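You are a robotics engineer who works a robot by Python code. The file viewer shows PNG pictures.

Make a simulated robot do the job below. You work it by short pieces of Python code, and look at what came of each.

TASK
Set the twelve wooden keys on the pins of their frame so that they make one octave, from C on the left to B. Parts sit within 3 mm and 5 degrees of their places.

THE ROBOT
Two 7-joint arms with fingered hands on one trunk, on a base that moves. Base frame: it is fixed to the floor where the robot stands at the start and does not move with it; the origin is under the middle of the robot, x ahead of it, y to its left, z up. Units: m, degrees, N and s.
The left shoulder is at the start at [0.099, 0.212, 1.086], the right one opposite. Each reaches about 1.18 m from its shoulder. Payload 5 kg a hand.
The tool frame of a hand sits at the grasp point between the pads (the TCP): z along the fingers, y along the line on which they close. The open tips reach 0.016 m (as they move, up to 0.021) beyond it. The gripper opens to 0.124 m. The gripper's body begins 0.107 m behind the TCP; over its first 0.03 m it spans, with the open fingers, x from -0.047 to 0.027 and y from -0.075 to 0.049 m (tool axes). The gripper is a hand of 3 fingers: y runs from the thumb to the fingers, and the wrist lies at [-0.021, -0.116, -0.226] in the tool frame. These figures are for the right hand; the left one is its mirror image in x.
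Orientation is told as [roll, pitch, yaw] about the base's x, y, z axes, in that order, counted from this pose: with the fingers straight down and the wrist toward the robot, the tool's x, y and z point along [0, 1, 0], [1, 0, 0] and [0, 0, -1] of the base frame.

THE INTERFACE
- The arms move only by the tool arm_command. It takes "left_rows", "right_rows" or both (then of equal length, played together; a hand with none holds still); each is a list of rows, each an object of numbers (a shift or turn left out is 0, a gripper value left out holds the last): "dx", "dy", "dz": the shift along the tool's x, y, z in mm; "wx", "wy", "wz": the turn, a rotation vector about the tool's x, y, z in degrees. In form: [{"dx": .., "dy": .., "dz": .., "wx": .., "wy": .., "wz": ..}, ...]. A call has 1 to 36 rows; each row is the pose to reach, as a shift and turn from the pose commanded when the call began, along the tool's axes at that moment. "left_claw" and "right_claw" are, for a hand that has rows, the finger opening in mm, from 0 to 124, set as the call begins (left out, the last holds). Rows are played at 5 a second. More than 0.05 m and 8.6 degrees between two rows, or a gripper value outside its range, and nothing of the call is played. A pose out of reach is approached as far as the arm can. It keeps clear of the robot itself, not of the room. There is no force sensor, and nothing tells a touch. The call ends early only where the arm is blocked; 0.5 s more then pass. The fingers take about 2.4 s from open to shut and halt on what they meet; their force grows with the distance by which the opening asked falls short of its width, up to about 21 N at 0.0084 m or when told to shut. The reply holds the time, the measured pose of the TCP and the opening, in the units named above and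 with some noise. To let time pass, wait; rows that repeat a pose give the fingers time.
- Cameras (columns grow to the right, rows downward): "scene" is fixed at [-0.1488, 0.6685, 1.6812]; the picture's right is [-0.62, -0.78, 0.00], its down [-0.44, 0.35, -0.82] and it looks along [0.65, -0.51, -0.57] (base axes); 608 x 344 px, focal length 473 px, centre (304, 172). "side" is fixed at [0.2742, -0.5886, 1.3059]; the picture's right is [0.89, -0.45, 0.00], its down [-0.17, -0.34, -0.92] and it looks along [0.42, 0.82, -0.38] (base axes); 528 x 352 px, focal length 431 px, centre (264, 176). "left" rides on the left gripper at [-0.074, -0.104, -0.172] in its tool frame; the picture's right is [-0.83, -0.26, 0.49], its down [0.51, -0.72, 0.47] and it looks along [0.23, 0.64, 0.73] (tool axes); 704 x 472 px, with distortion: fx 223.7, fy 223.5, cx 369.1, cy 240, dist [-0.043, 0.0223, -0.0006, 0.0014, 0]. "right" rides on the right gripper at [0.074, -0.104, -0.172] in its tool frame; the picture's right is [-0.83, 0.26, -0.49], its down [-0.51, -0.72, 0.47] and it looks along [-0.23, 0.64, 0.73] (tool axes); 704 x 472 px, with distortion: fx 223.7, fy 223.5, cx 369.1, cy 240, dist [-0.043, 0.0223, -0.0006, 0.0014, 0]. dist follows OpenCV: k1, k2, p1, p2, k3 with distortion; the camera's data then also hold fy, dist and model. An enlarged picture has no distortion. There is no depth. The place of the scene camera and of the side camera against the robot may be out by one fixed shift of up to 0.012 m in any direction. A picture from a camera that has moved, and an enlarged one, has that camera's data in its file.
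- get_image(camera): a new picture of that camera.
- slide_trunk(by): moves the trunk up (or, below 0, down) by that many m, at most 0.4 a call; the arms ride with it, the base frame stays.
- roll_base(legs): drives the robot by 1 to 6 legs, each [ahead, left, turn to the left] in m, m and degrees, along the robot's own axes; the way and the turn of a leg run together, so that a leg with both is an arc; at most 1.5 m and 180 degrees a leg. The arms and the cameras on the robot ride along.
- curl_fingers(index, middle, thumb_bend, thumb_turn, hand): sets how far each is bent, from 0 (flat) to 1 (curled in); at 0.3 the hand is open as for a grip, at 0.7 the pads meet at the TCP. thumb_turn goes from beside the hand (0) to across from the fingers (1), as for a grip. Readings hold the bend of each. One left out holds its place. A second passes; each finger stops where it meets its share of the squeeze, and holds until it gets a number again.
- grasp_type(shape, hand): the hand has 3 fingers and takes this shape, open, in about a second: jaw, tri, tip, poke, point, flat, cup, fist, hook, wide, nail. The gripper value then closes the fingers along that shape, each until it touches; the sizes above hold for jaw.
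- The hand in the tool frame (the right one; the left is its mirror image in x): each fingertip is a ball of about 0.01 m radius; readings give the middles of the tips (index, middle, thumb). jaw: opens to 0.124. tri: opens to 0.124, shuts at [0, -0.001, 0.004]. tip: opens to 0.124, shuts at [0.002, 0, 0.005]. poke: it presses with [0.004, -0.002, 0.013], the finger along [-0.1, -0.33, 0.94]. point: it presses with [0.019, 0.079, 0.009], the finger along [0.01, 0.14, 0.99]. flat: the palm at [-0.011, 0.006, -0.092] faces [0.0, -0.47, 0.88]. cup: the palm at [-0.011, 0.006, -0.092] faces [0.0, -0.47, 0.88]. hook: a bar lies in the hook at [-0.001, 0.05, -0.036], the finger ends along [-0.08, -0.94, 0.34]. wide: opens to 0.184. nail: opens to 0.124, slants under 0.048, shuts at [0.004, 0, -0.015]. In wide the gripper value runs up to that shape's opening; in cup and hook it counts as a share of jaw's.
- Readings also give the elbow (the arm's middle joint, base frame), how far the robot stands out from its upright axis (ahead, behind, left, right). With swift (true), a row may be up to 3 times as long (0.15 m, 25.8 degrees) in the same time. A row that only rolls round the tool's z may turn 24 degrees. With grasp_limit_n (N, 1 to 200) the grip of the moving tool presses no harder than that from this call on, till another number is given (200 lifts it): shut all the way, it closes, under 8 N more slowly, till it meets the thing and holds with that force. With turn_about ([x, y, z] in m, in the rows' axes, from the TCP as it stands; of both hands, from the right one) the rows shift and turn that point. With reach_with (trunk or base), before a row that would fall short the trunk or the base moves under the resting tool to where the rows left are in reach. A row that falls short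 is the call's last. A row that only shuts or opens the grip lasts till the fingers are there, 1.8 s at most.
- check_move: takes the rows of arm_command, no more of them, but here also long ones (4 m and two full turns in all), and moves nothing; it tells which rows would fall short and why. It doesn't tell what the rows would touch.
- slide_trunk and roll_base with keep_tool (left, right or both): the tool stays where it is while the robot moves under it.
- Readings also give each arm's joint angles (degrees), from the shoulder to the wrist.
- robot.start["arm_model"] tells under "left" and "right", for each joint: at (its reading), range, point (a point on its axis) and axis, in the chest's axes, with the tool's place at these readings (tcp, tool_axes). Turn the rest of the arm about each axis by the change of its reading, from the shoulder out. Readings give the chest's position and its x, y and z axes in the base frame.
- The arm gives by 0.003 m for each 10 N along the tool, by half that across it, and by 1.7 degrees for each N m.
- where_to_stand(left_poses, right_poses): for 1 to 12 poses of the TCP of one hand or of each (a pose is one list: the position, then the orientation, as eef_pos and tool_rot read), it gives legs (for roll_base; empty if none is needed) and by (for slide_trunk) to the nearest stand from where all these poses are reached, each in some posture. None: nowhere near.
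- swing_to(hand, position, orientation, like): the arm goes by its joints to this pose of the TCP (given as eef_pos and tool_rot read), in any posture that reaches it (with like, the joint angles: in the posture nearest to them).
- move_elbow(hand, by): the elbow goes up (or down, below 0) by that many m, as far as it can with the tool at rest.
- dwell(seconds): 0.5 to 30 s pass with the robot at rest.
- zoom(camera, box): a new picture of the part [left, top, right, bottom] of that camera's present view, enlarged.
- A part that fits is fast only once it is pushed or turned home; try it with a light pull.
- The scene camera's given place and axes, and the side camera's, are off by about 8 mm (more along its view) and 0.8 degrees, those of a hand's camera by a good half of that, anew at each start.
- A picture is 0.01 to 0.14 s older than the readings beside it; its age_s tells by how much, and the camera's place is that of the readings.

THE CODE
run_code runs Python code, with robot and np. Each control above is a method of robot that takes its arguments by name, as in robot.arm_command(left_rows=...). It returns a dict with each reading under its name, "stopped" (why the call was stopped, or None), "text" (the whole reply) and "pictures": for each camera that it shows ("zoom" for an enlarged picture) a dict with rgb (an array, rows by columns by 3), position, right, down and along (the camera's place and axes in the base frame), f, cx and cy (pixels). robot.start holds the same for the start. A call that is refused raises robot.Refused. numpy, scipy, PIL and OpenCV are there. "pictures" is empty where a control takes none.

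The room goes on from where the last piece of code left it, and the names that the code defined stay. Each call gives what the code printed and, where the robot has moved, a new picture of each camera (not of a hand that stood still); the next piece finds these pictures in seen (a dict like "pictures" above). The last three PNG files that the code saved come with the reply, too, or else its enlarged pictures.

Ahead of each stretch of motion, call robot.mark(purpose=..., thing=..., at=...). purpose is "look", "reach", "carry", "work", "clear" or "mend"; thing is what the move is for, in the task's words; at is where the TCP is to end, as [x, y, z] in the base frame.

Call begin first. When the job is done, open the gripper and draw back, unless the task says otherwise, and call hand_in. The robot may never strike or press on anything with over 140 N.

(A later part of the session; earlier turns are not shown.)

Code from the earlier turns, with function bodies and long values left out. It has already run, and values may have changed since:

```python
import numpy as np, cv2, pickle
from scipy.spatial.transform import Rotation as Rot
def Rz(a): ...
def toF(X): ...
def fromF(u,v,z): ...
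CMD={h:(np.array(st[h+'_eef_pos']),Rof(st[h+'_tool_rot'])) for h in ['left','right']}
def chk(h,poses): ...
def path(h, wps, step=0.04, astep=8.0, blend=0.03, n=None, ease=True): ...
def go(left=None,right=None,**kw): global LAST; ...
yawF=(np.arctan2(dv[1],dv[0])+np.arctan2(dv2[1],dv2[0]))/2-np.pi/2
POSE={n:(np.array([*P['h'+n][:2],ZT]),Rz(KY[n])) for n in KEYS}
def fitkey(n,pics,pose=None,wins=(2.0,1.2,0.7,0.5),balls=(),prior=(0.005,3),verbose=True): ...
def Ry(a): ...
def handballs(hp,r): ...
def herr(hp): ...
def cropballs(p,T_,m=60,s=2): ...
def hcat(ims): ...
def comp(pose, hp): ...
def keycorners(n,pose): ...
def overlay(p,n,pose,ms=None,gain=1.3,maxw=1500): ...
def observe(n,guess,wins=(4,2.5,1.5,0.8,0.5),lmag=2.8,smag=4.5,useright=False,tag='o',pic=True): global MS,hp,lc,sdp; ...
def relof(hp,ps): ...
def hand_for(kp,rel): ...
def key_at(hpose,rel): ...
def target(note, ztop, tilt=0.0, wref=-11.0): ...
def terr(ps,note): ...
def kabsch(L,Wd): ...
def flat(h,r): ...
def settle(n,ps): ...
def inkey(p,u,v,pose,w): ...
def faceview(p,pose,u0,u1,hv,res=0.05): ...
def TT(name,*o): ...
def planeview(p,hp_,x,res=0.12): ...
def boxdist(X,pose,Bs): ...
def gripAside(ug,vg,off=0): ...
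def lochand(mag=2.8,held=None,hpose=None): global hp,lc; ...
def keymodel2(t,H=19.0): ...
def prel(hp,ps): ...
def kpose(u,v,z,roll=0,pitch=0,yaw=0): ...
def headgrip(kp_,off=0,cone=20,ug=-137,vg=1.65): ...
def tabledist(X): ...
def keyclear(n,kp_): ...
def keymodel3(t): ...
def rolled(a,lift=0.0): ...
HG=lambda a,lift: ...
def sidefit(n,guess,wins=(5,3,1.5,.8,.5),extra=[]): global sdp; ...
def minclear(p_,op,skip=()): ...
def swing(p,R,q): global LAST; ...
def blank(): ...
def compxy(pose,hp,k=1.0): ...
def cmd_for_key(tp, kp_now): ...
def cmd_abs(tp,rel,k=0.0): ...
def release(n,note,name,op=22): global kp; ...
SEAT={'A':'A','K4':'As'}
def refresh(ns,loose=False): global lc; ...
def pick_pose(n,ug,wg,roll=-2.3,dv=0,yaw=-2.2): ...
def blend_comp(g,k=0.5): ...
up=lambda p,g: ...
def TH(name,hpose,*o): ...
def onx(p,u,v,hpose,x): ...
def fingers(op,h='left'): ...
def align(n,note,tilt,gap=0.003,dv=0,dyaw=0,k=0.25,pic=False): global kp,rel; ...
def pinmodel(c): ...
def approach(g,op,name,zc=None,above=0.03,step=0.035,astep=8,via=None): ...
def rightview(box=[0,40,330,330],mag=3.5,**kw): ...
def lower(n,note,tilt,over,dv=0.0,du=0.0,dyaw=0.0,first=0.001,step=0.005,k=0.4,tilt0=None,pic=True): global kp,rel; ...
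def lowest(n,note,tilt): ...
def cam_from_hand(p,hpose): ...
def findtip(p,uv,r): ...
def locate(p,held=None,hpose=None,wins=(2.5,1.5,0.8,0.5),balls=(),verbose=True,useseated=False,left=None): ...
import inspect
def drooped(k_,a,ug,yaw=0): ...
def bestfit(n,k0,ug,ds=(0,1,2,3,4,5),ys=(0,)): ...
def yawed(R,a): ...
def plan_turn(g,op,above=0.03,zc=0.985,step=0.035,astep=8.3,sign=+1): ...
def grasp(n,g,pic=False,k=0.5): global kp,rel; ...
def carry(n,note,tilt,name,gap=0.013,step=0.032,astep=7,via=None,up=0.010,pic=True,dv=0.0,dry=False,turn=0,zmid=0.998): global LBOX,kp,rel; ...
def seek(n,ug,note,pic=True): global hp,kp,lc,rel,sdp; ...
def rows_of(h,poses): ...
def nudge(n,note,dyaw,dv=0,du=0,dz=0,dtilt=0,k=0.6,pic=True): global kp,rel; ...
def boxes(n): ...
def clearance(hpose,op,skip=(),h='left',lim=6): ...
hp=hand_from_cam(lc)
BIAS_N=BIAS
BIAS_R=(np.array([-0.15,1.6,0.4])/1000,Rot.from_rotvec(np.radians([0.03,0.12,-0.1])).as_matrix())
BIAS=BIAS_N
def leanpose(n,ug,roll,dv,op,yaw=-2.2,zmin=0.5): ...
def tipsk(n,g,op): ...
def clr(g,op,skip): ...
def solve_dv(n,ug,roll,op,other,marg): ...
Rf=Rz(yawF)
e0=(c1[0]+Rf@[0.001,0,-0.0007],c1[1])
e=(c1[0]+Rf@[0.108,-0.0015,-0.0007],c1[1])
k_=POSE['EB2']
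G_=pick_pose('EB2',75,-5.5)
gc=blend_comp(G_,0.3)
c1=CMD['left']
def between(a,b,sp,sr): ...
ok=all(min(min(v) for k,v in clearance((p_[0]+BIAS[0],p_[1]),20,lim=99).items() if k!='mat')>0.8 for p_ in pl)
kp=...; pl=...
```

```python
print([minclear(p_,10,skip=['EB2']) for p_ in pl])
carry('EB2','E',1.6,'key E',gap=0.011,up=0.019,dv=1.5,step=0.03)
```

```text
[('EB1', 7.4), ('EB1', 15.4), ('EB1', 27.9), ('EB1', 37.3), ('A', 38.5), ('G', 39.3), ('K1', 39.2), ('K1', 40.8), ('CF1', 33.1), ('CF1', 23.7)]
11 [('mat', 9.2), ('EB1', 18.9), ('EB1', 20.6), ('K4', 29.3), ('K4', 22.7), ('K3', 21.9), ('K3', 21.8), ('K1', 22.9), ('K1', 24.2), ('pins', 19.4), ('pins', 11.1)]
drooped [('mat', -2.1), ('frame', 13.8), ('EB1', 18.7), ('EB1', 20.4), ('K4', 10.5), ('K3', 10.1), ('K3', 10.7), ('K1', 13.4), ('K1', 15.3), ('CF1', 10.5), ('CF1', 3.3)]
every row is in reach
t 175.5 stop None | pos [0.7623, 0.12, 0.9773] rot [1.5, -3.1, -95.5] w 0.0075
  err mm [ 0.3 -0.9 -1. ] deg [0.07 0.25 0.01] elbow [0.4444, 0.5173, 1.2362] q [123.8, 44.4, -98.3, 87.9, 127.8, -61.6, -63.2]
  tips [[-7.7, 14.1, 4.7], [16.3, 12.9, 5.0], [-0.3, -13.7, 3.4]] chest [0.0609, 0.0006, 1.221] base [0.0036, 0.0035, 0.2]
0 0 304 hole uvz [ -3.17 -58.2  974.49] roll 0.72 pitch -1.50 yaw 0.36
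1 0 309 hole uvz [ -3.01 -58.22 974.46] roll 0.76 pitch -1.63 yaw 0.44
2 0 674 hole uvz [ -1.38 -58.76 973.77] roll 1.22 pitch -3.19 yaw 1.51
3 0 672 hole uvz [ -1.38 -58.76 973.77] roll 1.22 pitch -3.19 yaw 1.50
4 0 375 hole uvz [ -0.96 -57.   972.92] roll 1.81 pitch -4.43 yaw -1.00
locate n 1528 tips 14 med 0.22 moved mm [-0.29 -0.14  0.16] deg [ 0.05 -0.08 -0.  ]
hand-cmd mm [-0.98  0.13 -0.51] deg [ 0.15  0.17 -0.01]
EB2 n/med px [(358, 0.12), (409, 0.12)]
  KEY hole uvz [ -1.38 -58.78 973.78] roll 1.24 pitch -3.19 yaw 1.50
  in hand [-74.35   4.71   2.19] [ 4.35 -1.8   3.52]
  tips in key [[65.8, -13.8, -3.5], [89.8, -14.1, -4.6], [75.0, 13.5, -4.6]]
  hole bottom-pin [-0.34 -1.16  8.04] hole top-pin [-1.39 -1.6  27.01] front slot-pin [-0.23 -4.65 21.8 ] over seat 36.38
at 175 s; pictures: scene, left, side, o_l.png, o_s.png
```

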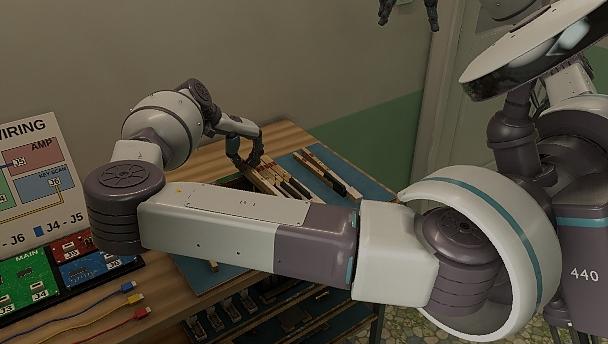

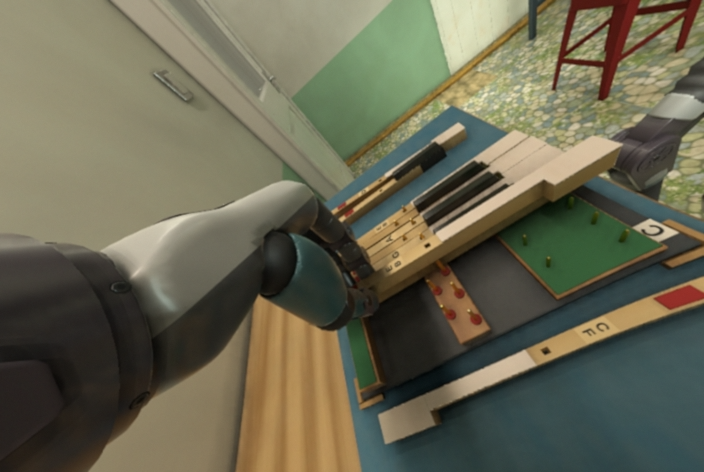

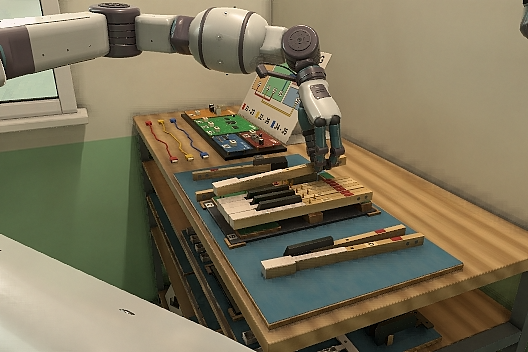

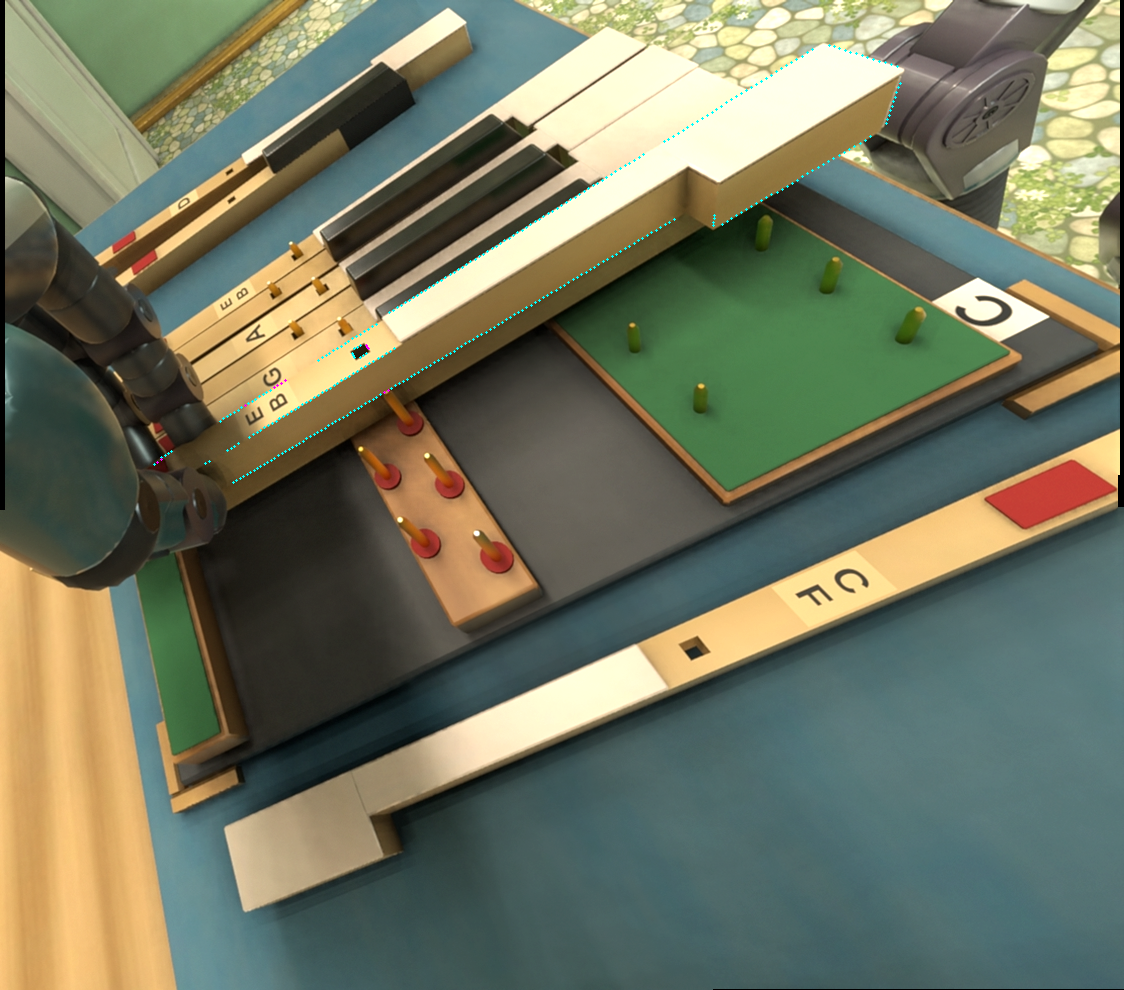

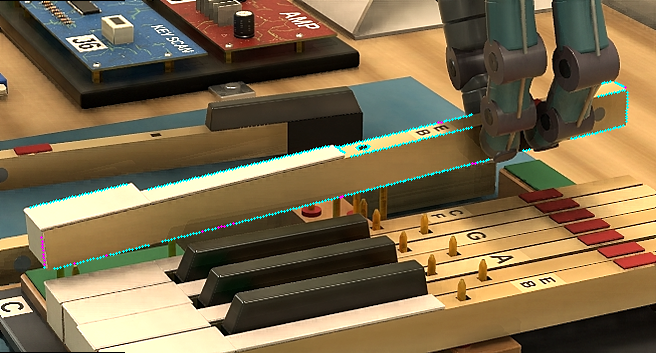

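```python
align('EB2','E',3.0,dv=0.3,dyaw=-0.1,k=0.25); ov=lowest('EB2','E',4.7)
```

```text
t 176.5 stop None | pos [0.7636, 0.1205, 0.9721] rot [1.4, -4.3, -97.0] w 0.0067
  err mm [ 1.8 -0.1 -0.6] deg [0.1  0.08 0.13] elbow [0.4439, 0.52, 1.2266] q [122.3, 44.2, -97.3, 86.9, 128.9, -62.4, -65.8]
  tips [[-8.1, 12.9, 5.2], [16.3, 12.9, 5.0], [0.5, -14.5, 3.0]] chest [0.0602, 0.0003, 1.222] base [0.0037, 0.0035, 0.2]
locate n 1527 tips 14 med 0.19 moved mm [-0.64 -0.31  0.59] deg [ 0.14 -0.16  0.07]
hand-cmd mm [-0.14 -0.23  0.07] deg [ 0.2  -0.06  0.13]
EB2 n/med px [(367, 0.19), (410, 0.11)]
  KEY hole uvz [ -0.11 -55.92 969.39] roll -0.47 pitch -3.08 yaw -0.66
  in hand [-73.83   3.1    1.62] [ 3.78 -1.77  2.78]
  tips in key [[65.0, -13.3, -4.7], [89.4, -14.5, -5.2], [75.0, 13.7, -4.6]]
  hole bottom-pin [0.9  1.09 3.65] hole top-pin [-0.12  1.26 22.62] front slot-pin [ 1.17  2.62 17.49] over seat 31.99
lowest 12.75 front pin engaged 5.5
at 177 s; pictures: scene, left, side, x.png
```

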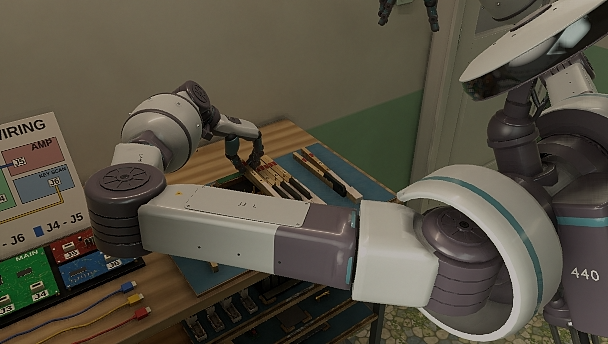

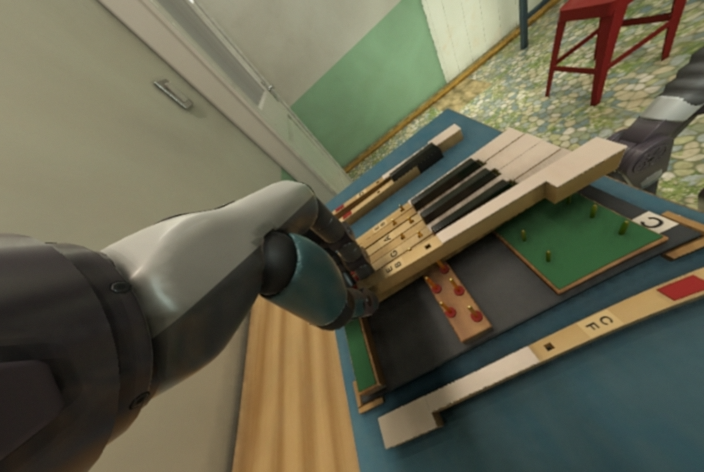

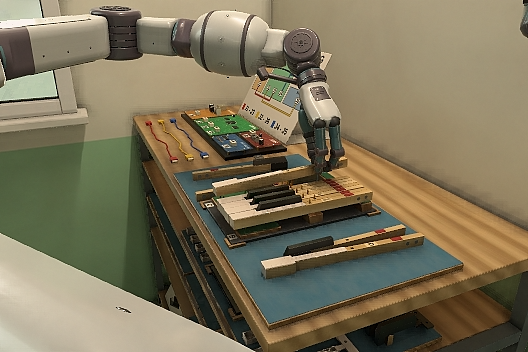

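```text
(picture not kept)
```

```python
for g_ in (kp,(kp[0]+Rz(yawF)@[-0.0006,-0.0005,-0.0005],kp[1])):
    k2=observe('EB2',g_,wins=(2,1.2,.8,.5),pic=True); terr(k2,'E')
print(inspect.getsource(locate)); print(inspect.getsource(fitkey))
```

```text
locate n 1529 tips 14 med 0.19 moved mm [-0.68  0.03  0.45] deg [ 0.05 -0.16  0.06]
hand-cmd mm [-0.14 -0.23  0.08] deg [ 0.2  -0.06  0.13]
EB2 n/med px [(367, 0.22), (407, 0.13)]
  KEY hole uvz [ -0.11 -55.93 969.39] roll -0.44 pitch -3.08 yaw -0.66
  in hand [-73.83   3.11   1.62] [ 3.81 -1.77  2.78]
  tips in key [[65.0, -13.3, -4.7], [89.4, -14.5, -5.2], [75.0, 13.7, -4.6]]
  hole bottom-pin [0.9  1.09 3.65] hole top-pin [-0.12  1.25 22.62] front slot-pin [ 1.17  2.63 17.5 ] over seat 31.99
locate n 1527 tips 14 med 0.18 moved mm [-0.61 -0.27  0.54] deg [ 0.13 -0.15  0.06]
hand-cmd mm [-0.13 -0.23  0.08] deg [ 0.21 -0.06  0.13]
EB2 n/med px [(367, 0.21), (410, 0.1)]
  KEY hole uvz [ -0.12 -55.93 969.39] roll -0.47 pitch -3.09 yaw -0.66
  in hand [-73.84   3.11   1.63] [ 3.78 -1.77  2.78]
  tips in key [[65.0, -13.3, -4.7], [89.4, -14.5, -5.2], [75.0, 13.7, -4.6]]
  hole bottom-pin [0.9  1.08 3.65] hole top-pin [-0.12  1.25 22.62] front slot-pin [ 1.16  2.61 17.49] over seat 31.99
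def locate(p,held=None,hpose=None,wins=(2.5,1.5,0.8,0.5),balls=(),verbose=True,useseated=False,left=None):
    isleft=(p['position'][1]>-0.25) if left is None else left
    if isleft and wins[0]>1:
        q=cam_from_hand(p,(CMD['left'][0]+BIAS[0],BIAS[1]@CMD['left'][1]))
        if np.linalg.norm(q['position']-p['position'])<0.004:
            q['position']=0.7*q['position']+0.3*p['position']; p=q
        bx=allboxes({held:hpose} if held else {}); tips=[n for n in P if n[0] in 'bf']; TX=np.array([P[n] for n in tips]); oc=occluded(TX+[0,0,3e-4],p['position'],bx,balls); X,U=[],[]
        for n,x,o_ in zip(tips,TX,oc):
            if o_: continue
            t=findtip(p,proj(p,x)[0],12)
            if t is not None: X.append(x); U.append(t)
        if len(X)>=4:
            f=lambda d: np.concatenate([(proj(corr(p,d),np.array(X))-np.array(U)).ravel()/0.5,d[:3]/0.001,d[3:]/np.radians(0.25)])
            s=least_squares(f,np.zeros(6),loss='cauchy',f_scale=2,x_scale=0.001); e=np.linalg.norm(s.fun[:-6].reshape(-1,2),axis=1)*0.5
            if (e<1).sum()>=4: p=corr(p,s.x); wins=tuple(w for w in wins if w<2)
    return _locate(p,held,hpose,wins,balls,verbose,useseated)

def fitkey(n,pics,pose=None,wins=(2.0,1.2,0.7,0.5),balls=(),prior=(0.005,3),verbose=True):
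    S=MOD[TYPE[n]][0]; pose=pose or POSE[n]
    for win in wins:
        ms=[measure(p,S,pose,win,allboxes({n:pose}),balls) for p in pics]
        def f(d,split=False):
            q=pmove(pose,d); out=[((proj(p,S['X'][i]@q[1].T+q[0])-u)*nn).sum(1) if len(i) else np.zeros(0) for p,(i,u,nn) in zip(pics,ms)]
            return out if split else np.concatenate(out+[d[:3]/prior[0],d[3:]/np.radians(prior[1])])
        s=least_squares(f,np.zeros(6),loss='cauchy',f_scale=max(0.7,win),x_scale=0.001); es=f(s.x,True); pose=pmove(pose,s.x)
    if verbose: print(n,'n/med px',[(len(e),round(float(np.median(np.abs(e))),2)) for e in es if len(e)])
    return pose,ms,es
at 177 s; pictures: o_l.png, o_s.png
```

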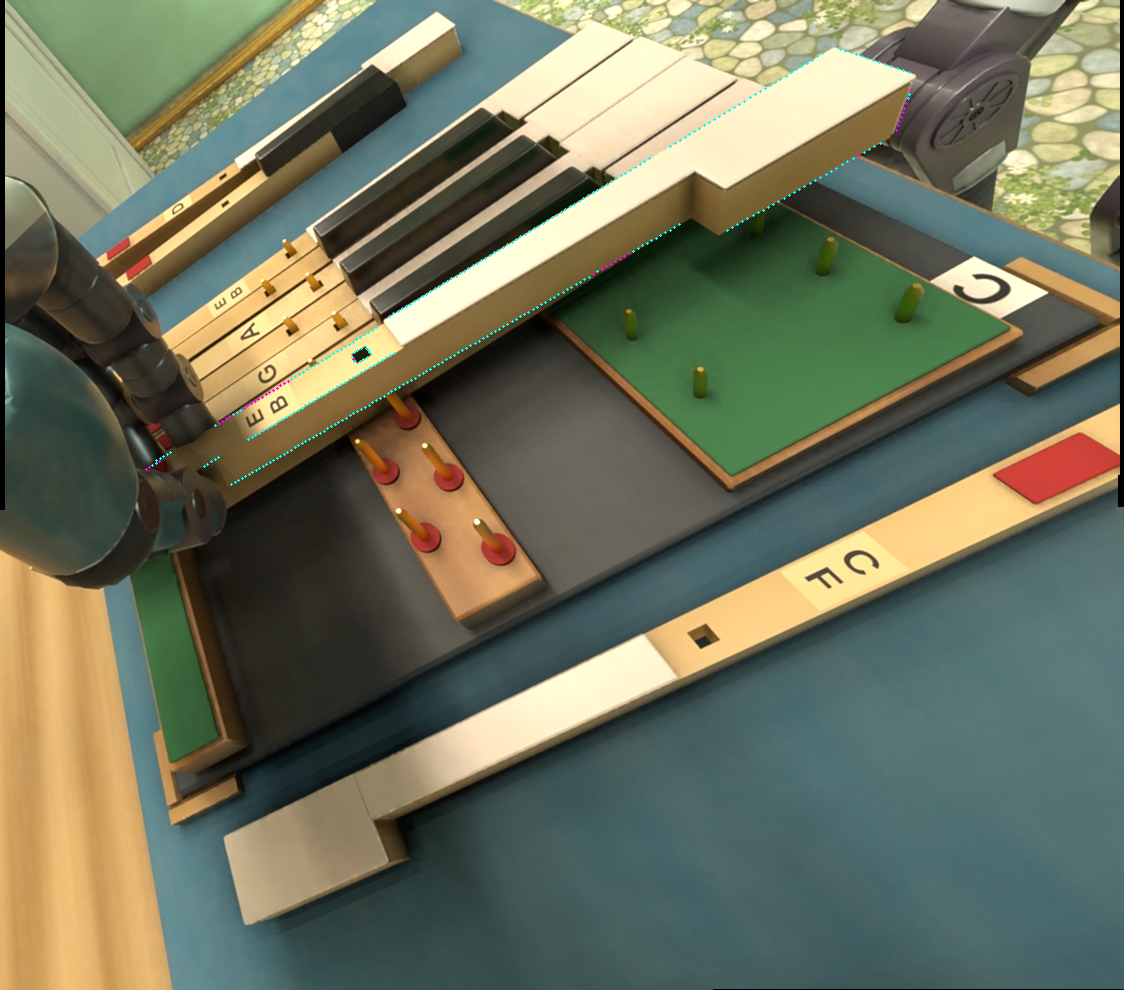

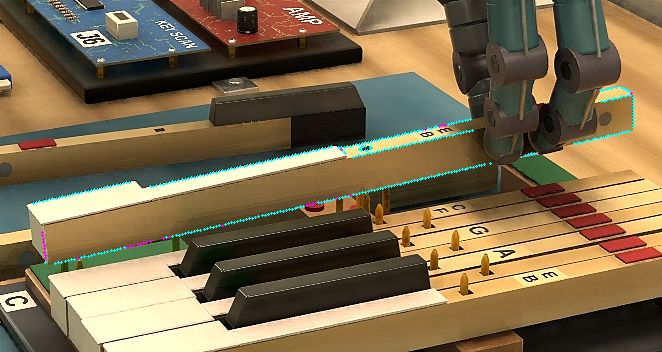

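```python
kp=k2; rel=relof(hp,kp)
lower('EB2','E',4.5,ov+0.3,dv=0.25,du=0.2,dyaw=0.0,tilt0=3.0,k=0.35,first=0.0003,step=0.0045)
```

```text
t 178.2 stop None | pos [0.761, 0.1192, 0.9556] rot [2.5, -3.7, -96.4] w 0.0067
  err mm [-0.  -1.1  0. ] deg [ 0.13  0.37 -0.02] elbow [0.4402, 0.5192, 1.2204] q [121.1, 44.7, -97.4, 88.1, 126.9, -60.2, -65.4]
  tips [[-8.1, 12.9, 5.2], [16.3, 12.9, 5.0], [0.5, -14.5, 3.0]] chest [0.0602, 0.0003, 1.222] base [0.0037, 0.0035, 0.2]
locate n 1466 tips 15 med 0.2 moved mm [-0.15 -0.26  0.29] deg [ 0.11 -0.05  0.02]
hand-cmd mm [ 0.   -0.26  0.19] deg [ 0.11  0.24 -0.02]
EB2 n/med px [(368, 0.11), (263, 0.09)]
  KEY hole uvz [ -0.74 -57.12 950.97] roll -0.11 pitch -4.21 yaw -0.04
  in hand [-73.88   3.01   1.64] [ 3.72 -1.77  2.76]
  tips in key [[65.1, -13.4, -4.7], [89.5, -14.6, -5.2], [75.1, 13.6, -4.6]]
  hole bottom-pin [  0.65   0.03 -14.75] hole top-pin [-0.75  0.06  4.2 ] front slot-pin [ 1.01  0.12 -3.47] over seat 13.57
  finger clearance {'K1': [3.3, 4.8, 27.0], 'CF1': [0.7, 0.2, 14.8]}
at 178 s; pictures: scene, left, side, o_l.png, o_s.png
```

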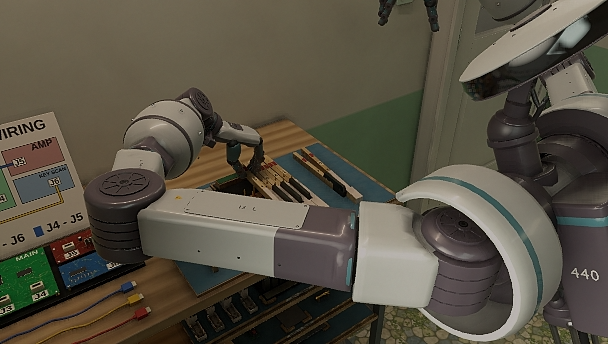

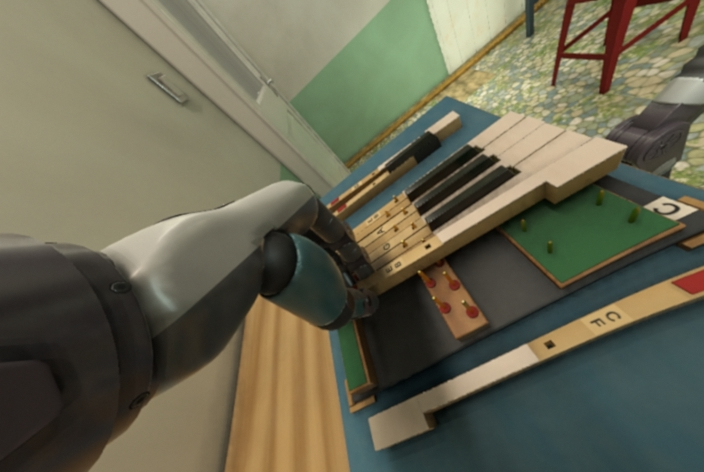

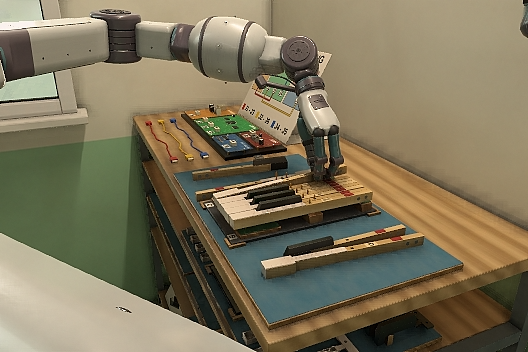

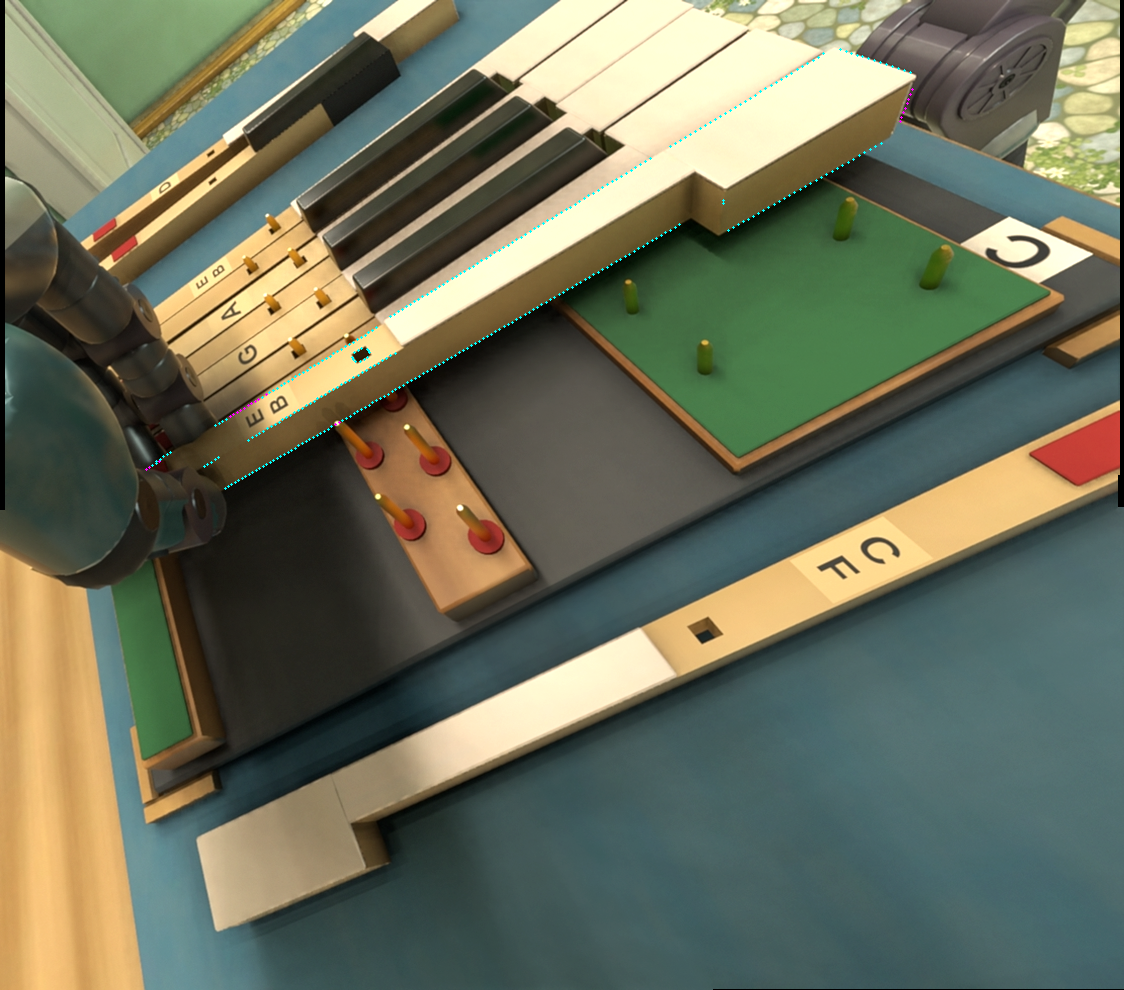

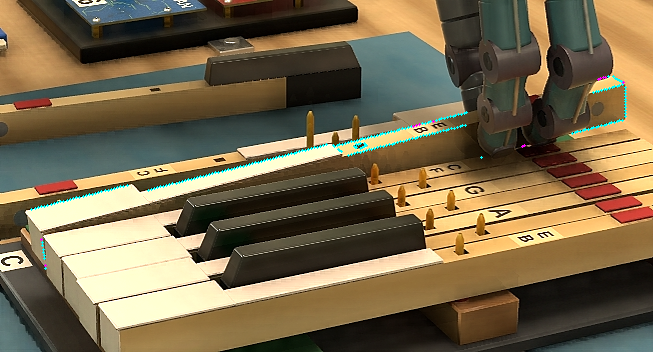

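```python
release('EB2','E','key E'); SEAT['EB2']='E'; refresh(['CF1','K1','CF2'])
print(clearance(pick_pose('K2',50,-5.5),22,skip=['K2']))
for ug in (46,60):
  for op in (16,18):
    for roll in (-2.3,0,2):
      for dv in (0,-1):
        g=leanpose('CF2',ug,roll,dv,op,zmin=0.3); print(ug,op,roll,dv,tipsk('CF2',g,op)[:,2].tolist(),clearance(g,op,lim=3))
```

```text
t 179.7 stop None | pos [0.7611, 0.1189, 0.956] rot [2.9, -3.8, -96.4] w 0.0225
  err mm [ 0.1 -1.4  0.4] deg [-0.02 -0.02  0.01] elbow [0.44, 0.5219, 1.2205] q [121.1, 44.8, -97.3, 88.2, 126.9, -60.0, -65.5]
  tips [[-9.4, 20.0, 5.3], [14.8, 22.0, 5.1], [0.8, -23.2, 3.0]] chest [0.0603, 0.0002, 1.222] base [0.0037, 0.0035, 0.2]
locate n 1441 tips 16 med 0.19 moved mm [-0.37  0.    0.18] deg [ 0.02 -0.09  0.04]
hand-cmd mm [ 0.09 -0.59  0.62] deg [-0.04  0.1  -0.04]
EB2 n/med px [(393, 0.16), (223, 0.19)]
  KEY hole uvz [  0.61 -57.12 937.75] roll 0.77 pitch -0.03 yaw 0.06
  in hand [-73.31   1.74  15.07] [4.75 2.54 3.16]
  tips in key [[62.3, -20.6, 14.3], [86.3, -23.9, 15.8], [74.8, 22.0, 13.6]]
  hole bottom-pin [  0.62   0.31 -28.01] hole top-pin [ 0.61  0.06 -9.02] front slot-pin [ 0.62  0.18 -6.98] over seat 0.35
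CF1 hole uvz [  0.24 -71.26 937.5 ] roll 1.12 pitch 0.06 yaw 0.09 [(227, 0.54), (282, 0.16)]
K1 hole uvz [ 18.84 -84.52 937.44] roll 0.28 pitch -0.20 yaw 0.01 [(237, 0.5), (112, 0.09)]
CF2 hole uvz [-31.77  41.64 909.91] roll -0.31 pitch 0.05 yaw 179.86 [(374, 0.08), (274, 0.09)]
{'mat': [0.9, 0.5, 0.2]}
46 16 -2.3 0 [-5.4, -5.1, -5.6] {'CF2': [1.7, 2.9, 0.0], 'frame': [34.7, 35.9, -1.0], 'mat': [0.7, 0.4, 0.3]}
46 16 -2.3 -1 [-5.4, -5.1, -5.6] {'CF2': [2.7, 3.9, -1.0], 'frame': [35.7, 36.9, -0.3], 'mat': [0.7, 0.4, 0.3]}
46 16 0 0 [-5.5, -5.2, -4.3] {'CF2': [1.7, 2.9, 0.0], 'frame': [34.7, 35.9, 0.2], 'mat': [0.5, 0.3, 1.7]}
46 16 0 -1 [-5.5, -5.2, -4.3] {'CF2': [2.7, 3.9, -1.0], 'frame': [35.7, 36.9, 1.1], 'mat': [0.5, 0.3, 1.7]}
46 16 2 0 [-5.6, -5.3, -3.1] {'CF2': [1.7, 2.8, -0.0], 'frame': [34.7, 35.9, 1.0], 'mat': [0.3, 0.3, 3.1]}
46 16 2 -1 [-5.6, -5.3, -3.1] {'CF2': [2.7, 3.8, -1.0], 'frame': [35.7, 36.9, 1.9], 'mat': [0.3, 0.3, 3.1]}
46 18 -2.3 0 [-5.4, -5.1, -5.7] {'CF2': [2.7, 3.9, 1.0], 'frame': [35.7, 36.9, -1.6], 'mat': [0.8, 0.5, 0.3]}
46 18 -2.3 -1 [-5.4, -5.1, -5.7] {'CF2': [3.7, 4.9, 0.0], 'frame': [36.7, 37.9, -0.9], 'mat': [0.8, 0.5, 0.3]}
46 18 0 0 [-5.5, -5.2, -4.3] {'CF2': [2.7, 3.9, 1.0], 'frame': [35.7, 36.9, -0.6], 'mat': [0.5, 0.3, 1.8]}
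46 18 0 -1 [-5.5, -5.2, -4.3] {'CF2': [3.7, 4.9, 0.0], 'frame': [36.7, 37.9, 0.3], 'mat': [0.5, 0.3, 1.8]}
46 18 2 0 [-5.6, -5.3, -3.1] {'CF2': [2.7, 3.8, 1.0], 'frame': [35.7, 36.9, 0.2], 'mat': [0.4, 0.3, 3.2]}
46 18 2 -1 [-5.6, -5.3, -3.1] {'CF2': [3.7, 4.8, -0.0], 'frame': [36.7, 37.9, 1.1], 'mat': [0.4, 0.3, 3.2]}
60 16 -2.3 0 [-5.4, -5.1, -5.6] {'CF2': [1.7, 2.9, 0.0], 'frame': [34.8, 36.0, -1.0], 'mat': [0.7, 0.4, 0.3]}
60 16 -2.3 -1 [-5.4, -5.1, -5.6] {'CF2': [2.7, 3.9, -1.0], 'frame': [35.8, 37.0, -0.2], 'mat': [0.7, 0.4, 0.3]}
60 16 0 0 [-5.5, -5.2, -4.3] {'CF2': [1.7, 2.9, 0.0], 'frame': [34.7, 36.0, 0.3], 'mat': [0.5, 0.3, 1.7]}
60 16 0 -1 [-5.5, -5.2, -4.3] {'CF2': [2.7, 3.9, -1.0], 'frame': [35.7, 36.9, 1.1], 'mat': [0.5, 0.3, 1.7]}
60 16 2 0 [-5.6, -5.3, -3.1] {'CF2': [1.7, 2.8, -0.0], 'frame': [34.7, 35.9, 1.1], 'mat': [0.3, 0.3, 3.1]}
60 16 2 -1 [-5.6, -5.3, -3.1] {'CF2': [2.7, 3.8, -1.0], 'frame': [35.7, 36.9, 2.0], 'mat': [0.3, 0.3, 3.1]}
60 18 -2.3 0 [-5.4, -5.1, -5.7] {'CF2': [2.7, 3.9, 1.0], 'frame': [35.8, 37.0, -1.6], 'mat': [0.8, 0.5, 0.3]}
60 18 -2.3 -1 [-5.4, -5.1, -5.7] {'CF2': [3.7, 4.9, 0.0], 'frame': [36.8, 38.0, -0.9], 'mat': [0.8, 0.5, 0.3]}
60 18 0 0 [-5.5, -5.2, -4.3] {'CF2': [2.7, 3.9, 1.0], 'frame': [35.7, 36.9, -0.6], 'mat': [0.5, 0.3, 1.8]}
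60 18 0 -1 [-5.5, -5.2, -4.3] {'CF2': [3.7, 4.9, 0.0], 'frame': [36.7, 37.9, 0.3], 'mat': [0.5, 0.3, 1.8]}
60 18 2 0 [-5.6, -5.3, -3.1] {'CF2': [2.7, 3.8, 1.0], 'frame': [35.7, 36.9, 0.2], 'mat': [0.4, 0.3, 3.2]}
60 18 2 -1 [-5.6, -5.3, -3.1] {'CF2': [3.7, 4.8, -0.0], 'frame': [36.7, 37.9, 1.2], 'mat': [0.4, 0.3, 3.2]}
at 180 s; pictures: scene, left, side, o_l.png, o_s.png
```

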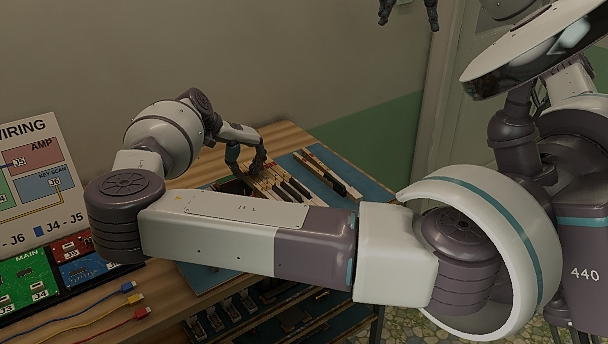

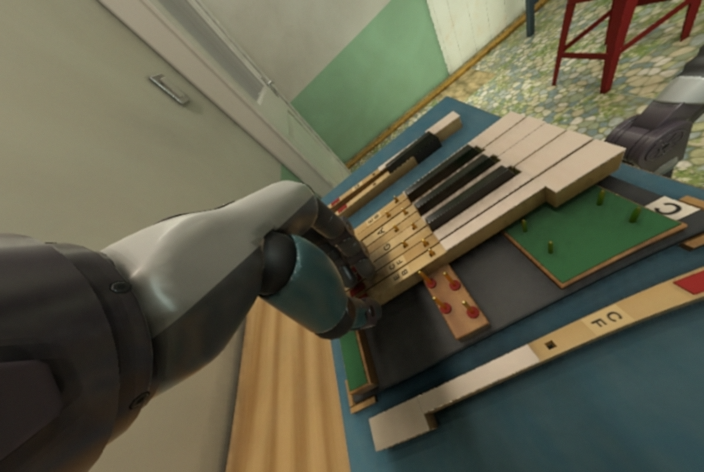

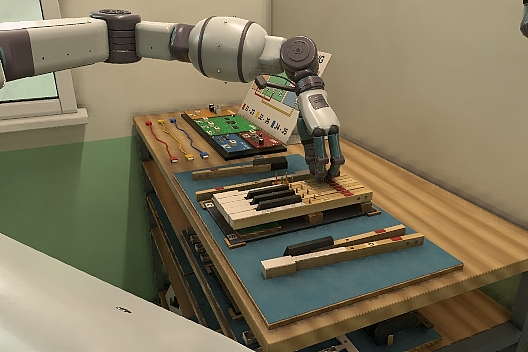

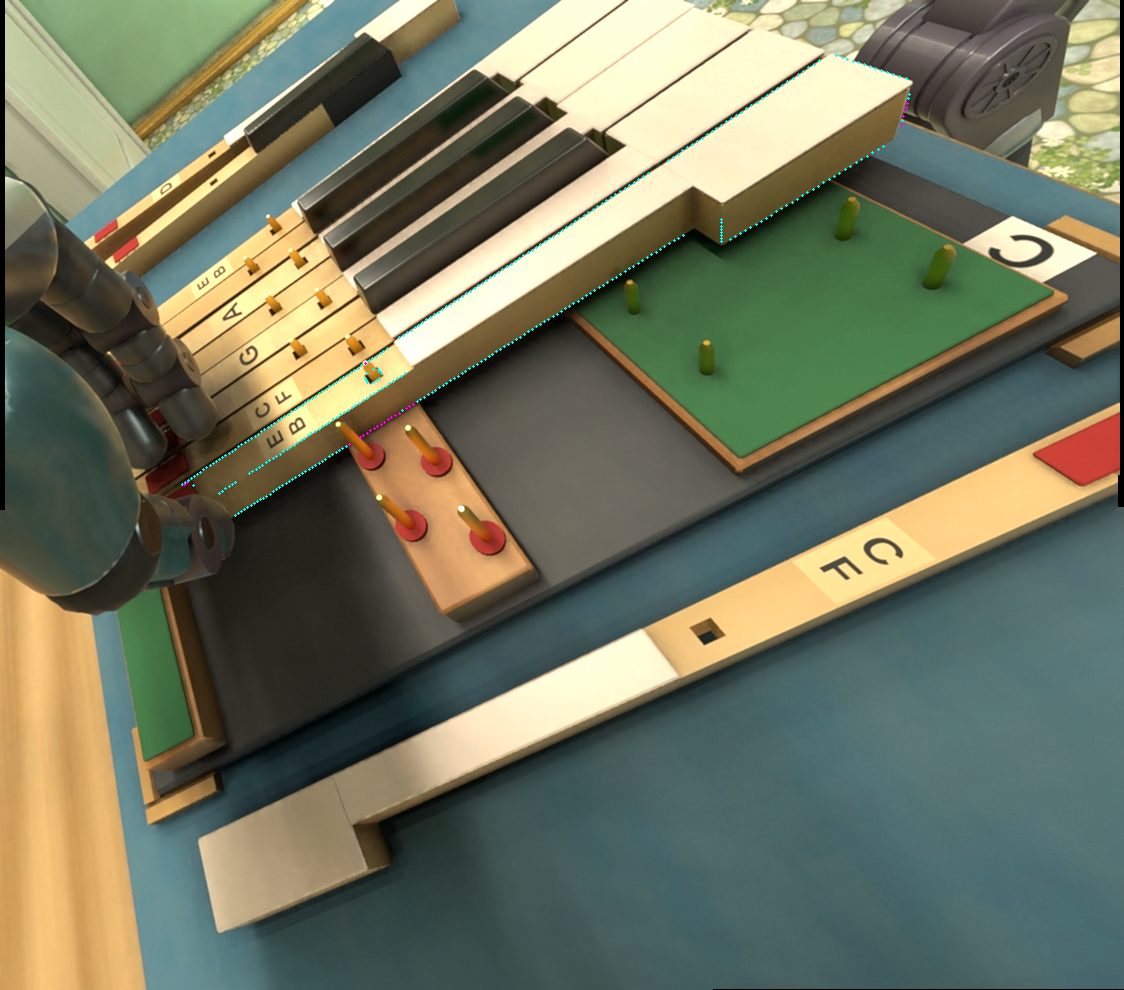

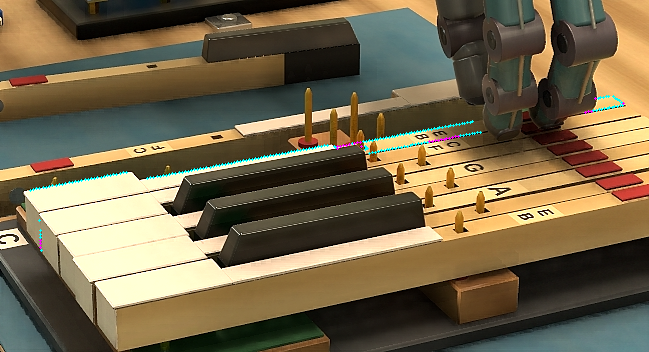

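```python
G_=pick_pose('K2',58,-5.5); gb=(G_[0]-BIAS_R[0],BIAS_R[1].T@G_[1])
pl=plan_turn(gb,22,above=0.028); mc=[minclear(p_,22) for p_ in pl]; print(len(pl),min(mc[1:],key=lambda x:x[1]))
t=chk('left',pl+[gb])['text'].split('\n')[0]; print(t)
if 'every' in t and min(x[1] for x in mc)>3:
    robot.mark(purpose='reach',thing='black key for D sharp',at=G_[0].round(4).tolist())
    go(left=pl); LBOX=[240,120,704,472]; lochand(); refresh(['K2','CF2']); blank()
```

```text
24 ('K2', 16.1)
every row is in reach
t 185.0 stop None | pos [0.6158, 0.3395, 0.9366] rot [0.0, -2.5, 79.7] w 0.0221
  err mm [-0.3  0.9  0.2] deg [0.23 0.08 0.08] elbow [0.3631, 0.5932, 1.2655] q [133.8, 56.5, -114.7, 123.7, 67.3, -107.9, 144.5]
  tips [[-9.4, 20.0, 5.3], [14.8, 22.0, 5.1], [-0.5, -22.0, 3.6]] chest [0.0603, -0.0005, 1.2206] base [0.0037, 0.0035, 0.2]
locate n 564 tips 1 med 0.16 moved mm [ 0.36  1.09 -1.25] deg [ 0.22  0.06 -0.  ]
hand-cmd mm [ 0.65  1.54 -0.71] deg [ 0.34  0.01 -0.07]
K2 hole uvz [-26.95 147.26 909.92] roll -0.21 pitch 0.01 yaw 174.98 [(435, 0.1), (255, 0.12)]
CF2 hole uvz [-31.7   41.65 909.93] roll -0.09 pitch 0.06 yaw 179.87 [(404, 0.09), (251, 0.11)]
at 185 s; pictures: scene, left, side, x.png
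```

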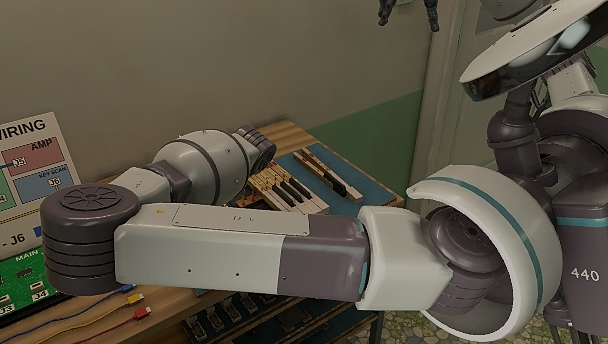

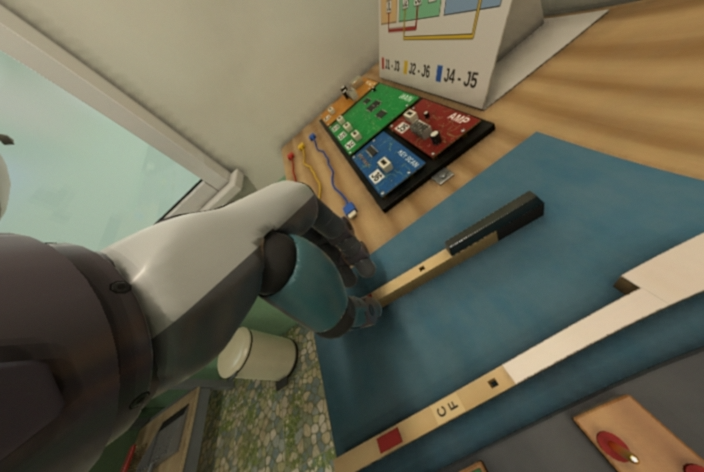

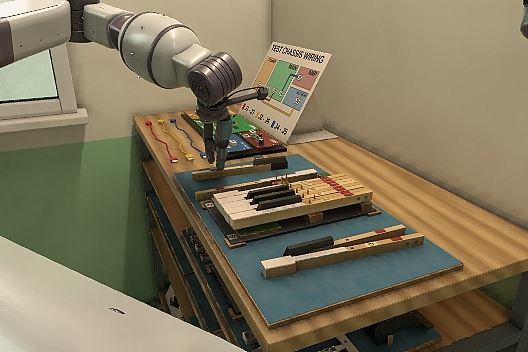

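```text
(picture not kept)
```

```python
BIAS=BIAS_R; G_=pick_pose('K2',58,-5.6)
grasp('K2',G_,pic=False,k=0.15); BIAS=BIAS_N
pl=carry('K2','Ds',3.0,'black key D sharp',gap=0.011,up=0.018,dv=1.0,turn=-1,astep=7.6,zmid=1.000,dry=True); blank()
```

```text
t 185.8 stop None | pos [0.6168, 0.3396, 0.9089] rot [0.1, -2.5, 79.6] w 0.0221
  err mm [0.8 1.  0.4] deg [0.29 0.17 0.06] elbow [0.3674, 0.5898, 1.2554] q [131.2, 56.2, -115.2, 123.2, 65.2, -106.6, 145.4]
  tips [[-9.4, 20.0, 5.3], [14.8, 22.0, 5.1], [-0.5, -22.0, 3.6]] chest [0.0606, -0.0002, 1.2206] base [0.0037, 0.0035, 0.2]
t 187.1 stop None | pos [0.6163, 0.3395, 0.9085] rot [0.0, -2.4, 79.7] w 0.0067
  err mm [0.3 0.9 0. ] deg [0.18 0.09 0.16] elbow [0.3666, 0.592, 1.2578] q [131.2, 56.2, -115.2, 123.2, 65.1, -106.5, 145.5]
  tips [[-9.1, 11.8, 5.4], [16.2, 12.4, 4.3], [-0.7, -13.7, 3.3]] chest [0.0605, -0.0002, 1.2205] base [0.0037, 0.0035, 0.2]
locate n 258 tips 0 med 0.12 moved mm [ 0.59  0.3  -0.29] deg [0.21 0.07 0.03]
hand-cmd mm [0.33 1.82 0.64] deg [ 0.24  0.19 -0.07]
K2 n/med px [(239, 0.1), (349, 0.1)]
  KEY hole uvz [-27.02 146.5  910.06] roll -0.38 pitch 0.00 yaw 174.21
  in hand [-57.66  -0.14  -0.93] [2.12 0.07 1.41]
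  tips in key [[48.3, -13.4, -5.8], [73.5, -14.5, -4.6], [57.3, 12.0, -4.6]]
27 [('mat', 10.1), ('mat', 32.2), ('mat', 62.3), ('CF2', 53.5), ('CF2', 53.9), ('CF2', 57.2), ('pins', 49.2), ('pins', 36.9), ('pins', 33.1), ('pins', 34.7), ('pins', 34.5), ('K1', 32.3), ('K3', 27.2), ('K3', 26.1), ('K3', 25.1), ('K3', 24.1), ('K4', 23.0), ('K3', 22.0), ('K3', 20.9), ('K3', 20.2), ('K3', 19.8), ('K1', 21.2), ('K1', 20.7), ('K1', 22.7), ('pins', 29.5), ('pins', 20.5), ('pins', 11.1)]
drooped [('mat', 1.8), ('mat', 23.8), ('mat', 54.0), ('CF2', 44.9), ('CF2', 44.5), ('CF2', 48.4), ('pins', 45.7), ('pins', 31.5), ('pins', 26.4), ('pins', 27.3), ('pins', 25.3), ('pins', 24.5), ('K3', 18.0), ('K3', 17.1), ('K3', 16.3), ('K4', 14.9), ('K4', 13.7), ('K3', 12.9), ('K3', 11.6), ('K3', 10.8), ('K3', 10.4), ('K1', 12.5), ('K1', 11.6), ('K1', 15.4), ('EB2', 20.9), ('EB2', 12.5), ('EB2', 3.9)]
every row is in reach
at 187 s; pictures: scene, left, side, x.png
```

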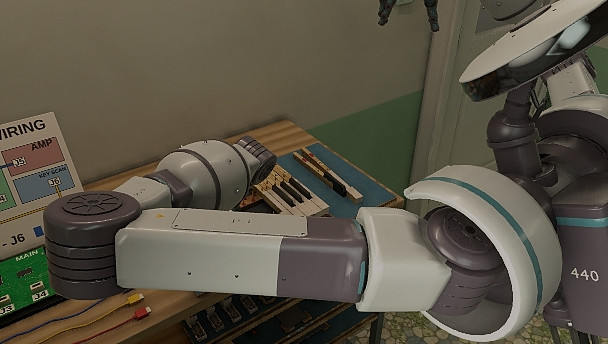

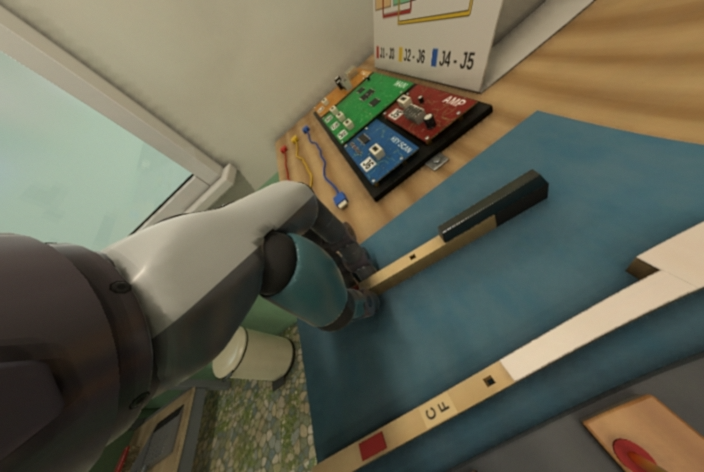

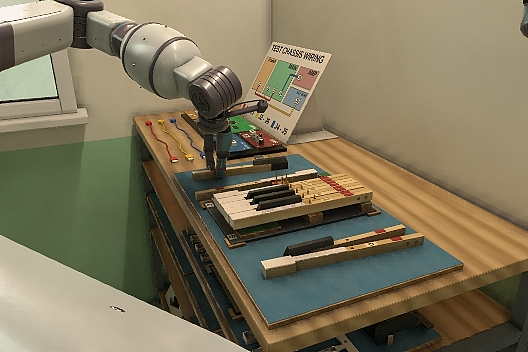

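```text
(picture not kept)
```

```python
carry('K2','Ds',2.6,'black key D sharp',gap=0.010,up=0.019,dv=0.8,turn=-1,astep=7.6,zmid=1.000)
```

```text
27 [('mat', 10.1), ('mat', 32.2), ('mat', 62.4), ('CF2', 53.5), ('CF2', 53.9), ('CF2', 57.2), ('pins', 49.1), ('pins', 36.9), ('pins', 33.1), ('pins', 34.8), ('pins', 34.6), ('K1', 32.5), ('K3', 27.6), ('K3', 26.7), ('K3', 25.8), ('K3', 25.0), ('K4', 24.0), ('K3', 23.1), ('K3', 22.1), ('K3', 21.3), ('K3', 20.9), ('K1', 22.1), ('K1', 21.6), ('K1', 23.5), ('pins', 29.5), ('pins', 19.6), ('pins', 10.1)]
drooped [('mat', 1.8), ('mat', 23.8), ('mat', 54.0), ('CF2', 44.9), ('CF2', 44.5), ('CF2', 48.5), ('pins', 45.6), ('pins', 31.5), ('pins', 26.4), ('pins', 27.4), ('pins', 25.5), ('pins', 24.8), ('K3', 18.5), ('K3', 17.8), ('K3', 17.1), ('K4', 15.7), ('K4', 14.7), ('K3', 14.1), ('K3', 12.8), ('K3', 11.9), ('K3', 11.4), ('K1', 13.4), ('K1', 12.6), ('K1', 16.1), ('EB2', 21.7), ('EB2', 12.3), ('EB2', 3.7)]
every row is in reach
t 193.0 stop None | pos [0.7637, 0.1319, 0.978] rot [2.6, -2.4, -94.7] w 0.0058
  err mm [-0.1 -1.9  0.4] deg [-0.22  0.1   0.06] elbow [0.438, 0.5294, 1.2414] q [125.2, 45.6, -99.5, 88.8, 127.2, -60.6, -63.1]
  tips [[-7.1, 11.5, 5.2], [15.6, 12.2, 4.8], [1.2, -13.8, 3.5]] chest [0.061, -0.0002, 1.2174] base [0.0037, 0.0035, 0.2]
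0 0 460 hole uvz [ 17.1  -43.01 974.45] roll 1.42 pitch -4.18 yaw 0.27
1 0 458 hole uvz [ 17.1  -43.02 974.45] roll 1.42 pitch -4.18 yaw 0.27
2 0 459 hole uvz [ 17.1  -43.01 974.45] roll 1.42 pitch -4.18 yaw 0.27
3 0 460 hole uvz [ 17.1  -43.02 974.45] roll 1.42 pitch -4.18 yaw 0.27
4 0 460 hole uvz [ 17.1  -43.01 974.45] roll 1.41 pitch -4.18 yaw 0.27
locate n 1556 tips 14 med 0.19 moved mm [-0.42  0.03  0.22] deg [ 0.03 -0.09  0.03]
hand-cmd mm [-0.46 -0.47  0.45] deg [-0.13 -0.16  0.15]
K2 n/med px [(229, 0.17), (276, 0.06)]
  KEY hole uvz [ 17.09 -43.03 974.43] roll 1.43 pitch -4.17 yaw 0.27
  in hand [-57.61  -0.09   0.76] [ 3.79 -1.38  1.39]
  tips in key [[50.1, -13.2, -4.8], [72.8, -14.4, -4.9], [59.0, 12.0, -5.0]]
  hole bottom-pin [0.48 0.23 8.77] hole top-pin [-0.9  -0.25 27.71] front slot-pin [ 0.74 -0.23 22.53] over seat 37.03
at 193 s; pictures: scene, left, side, o_l.png, o_s.png
```

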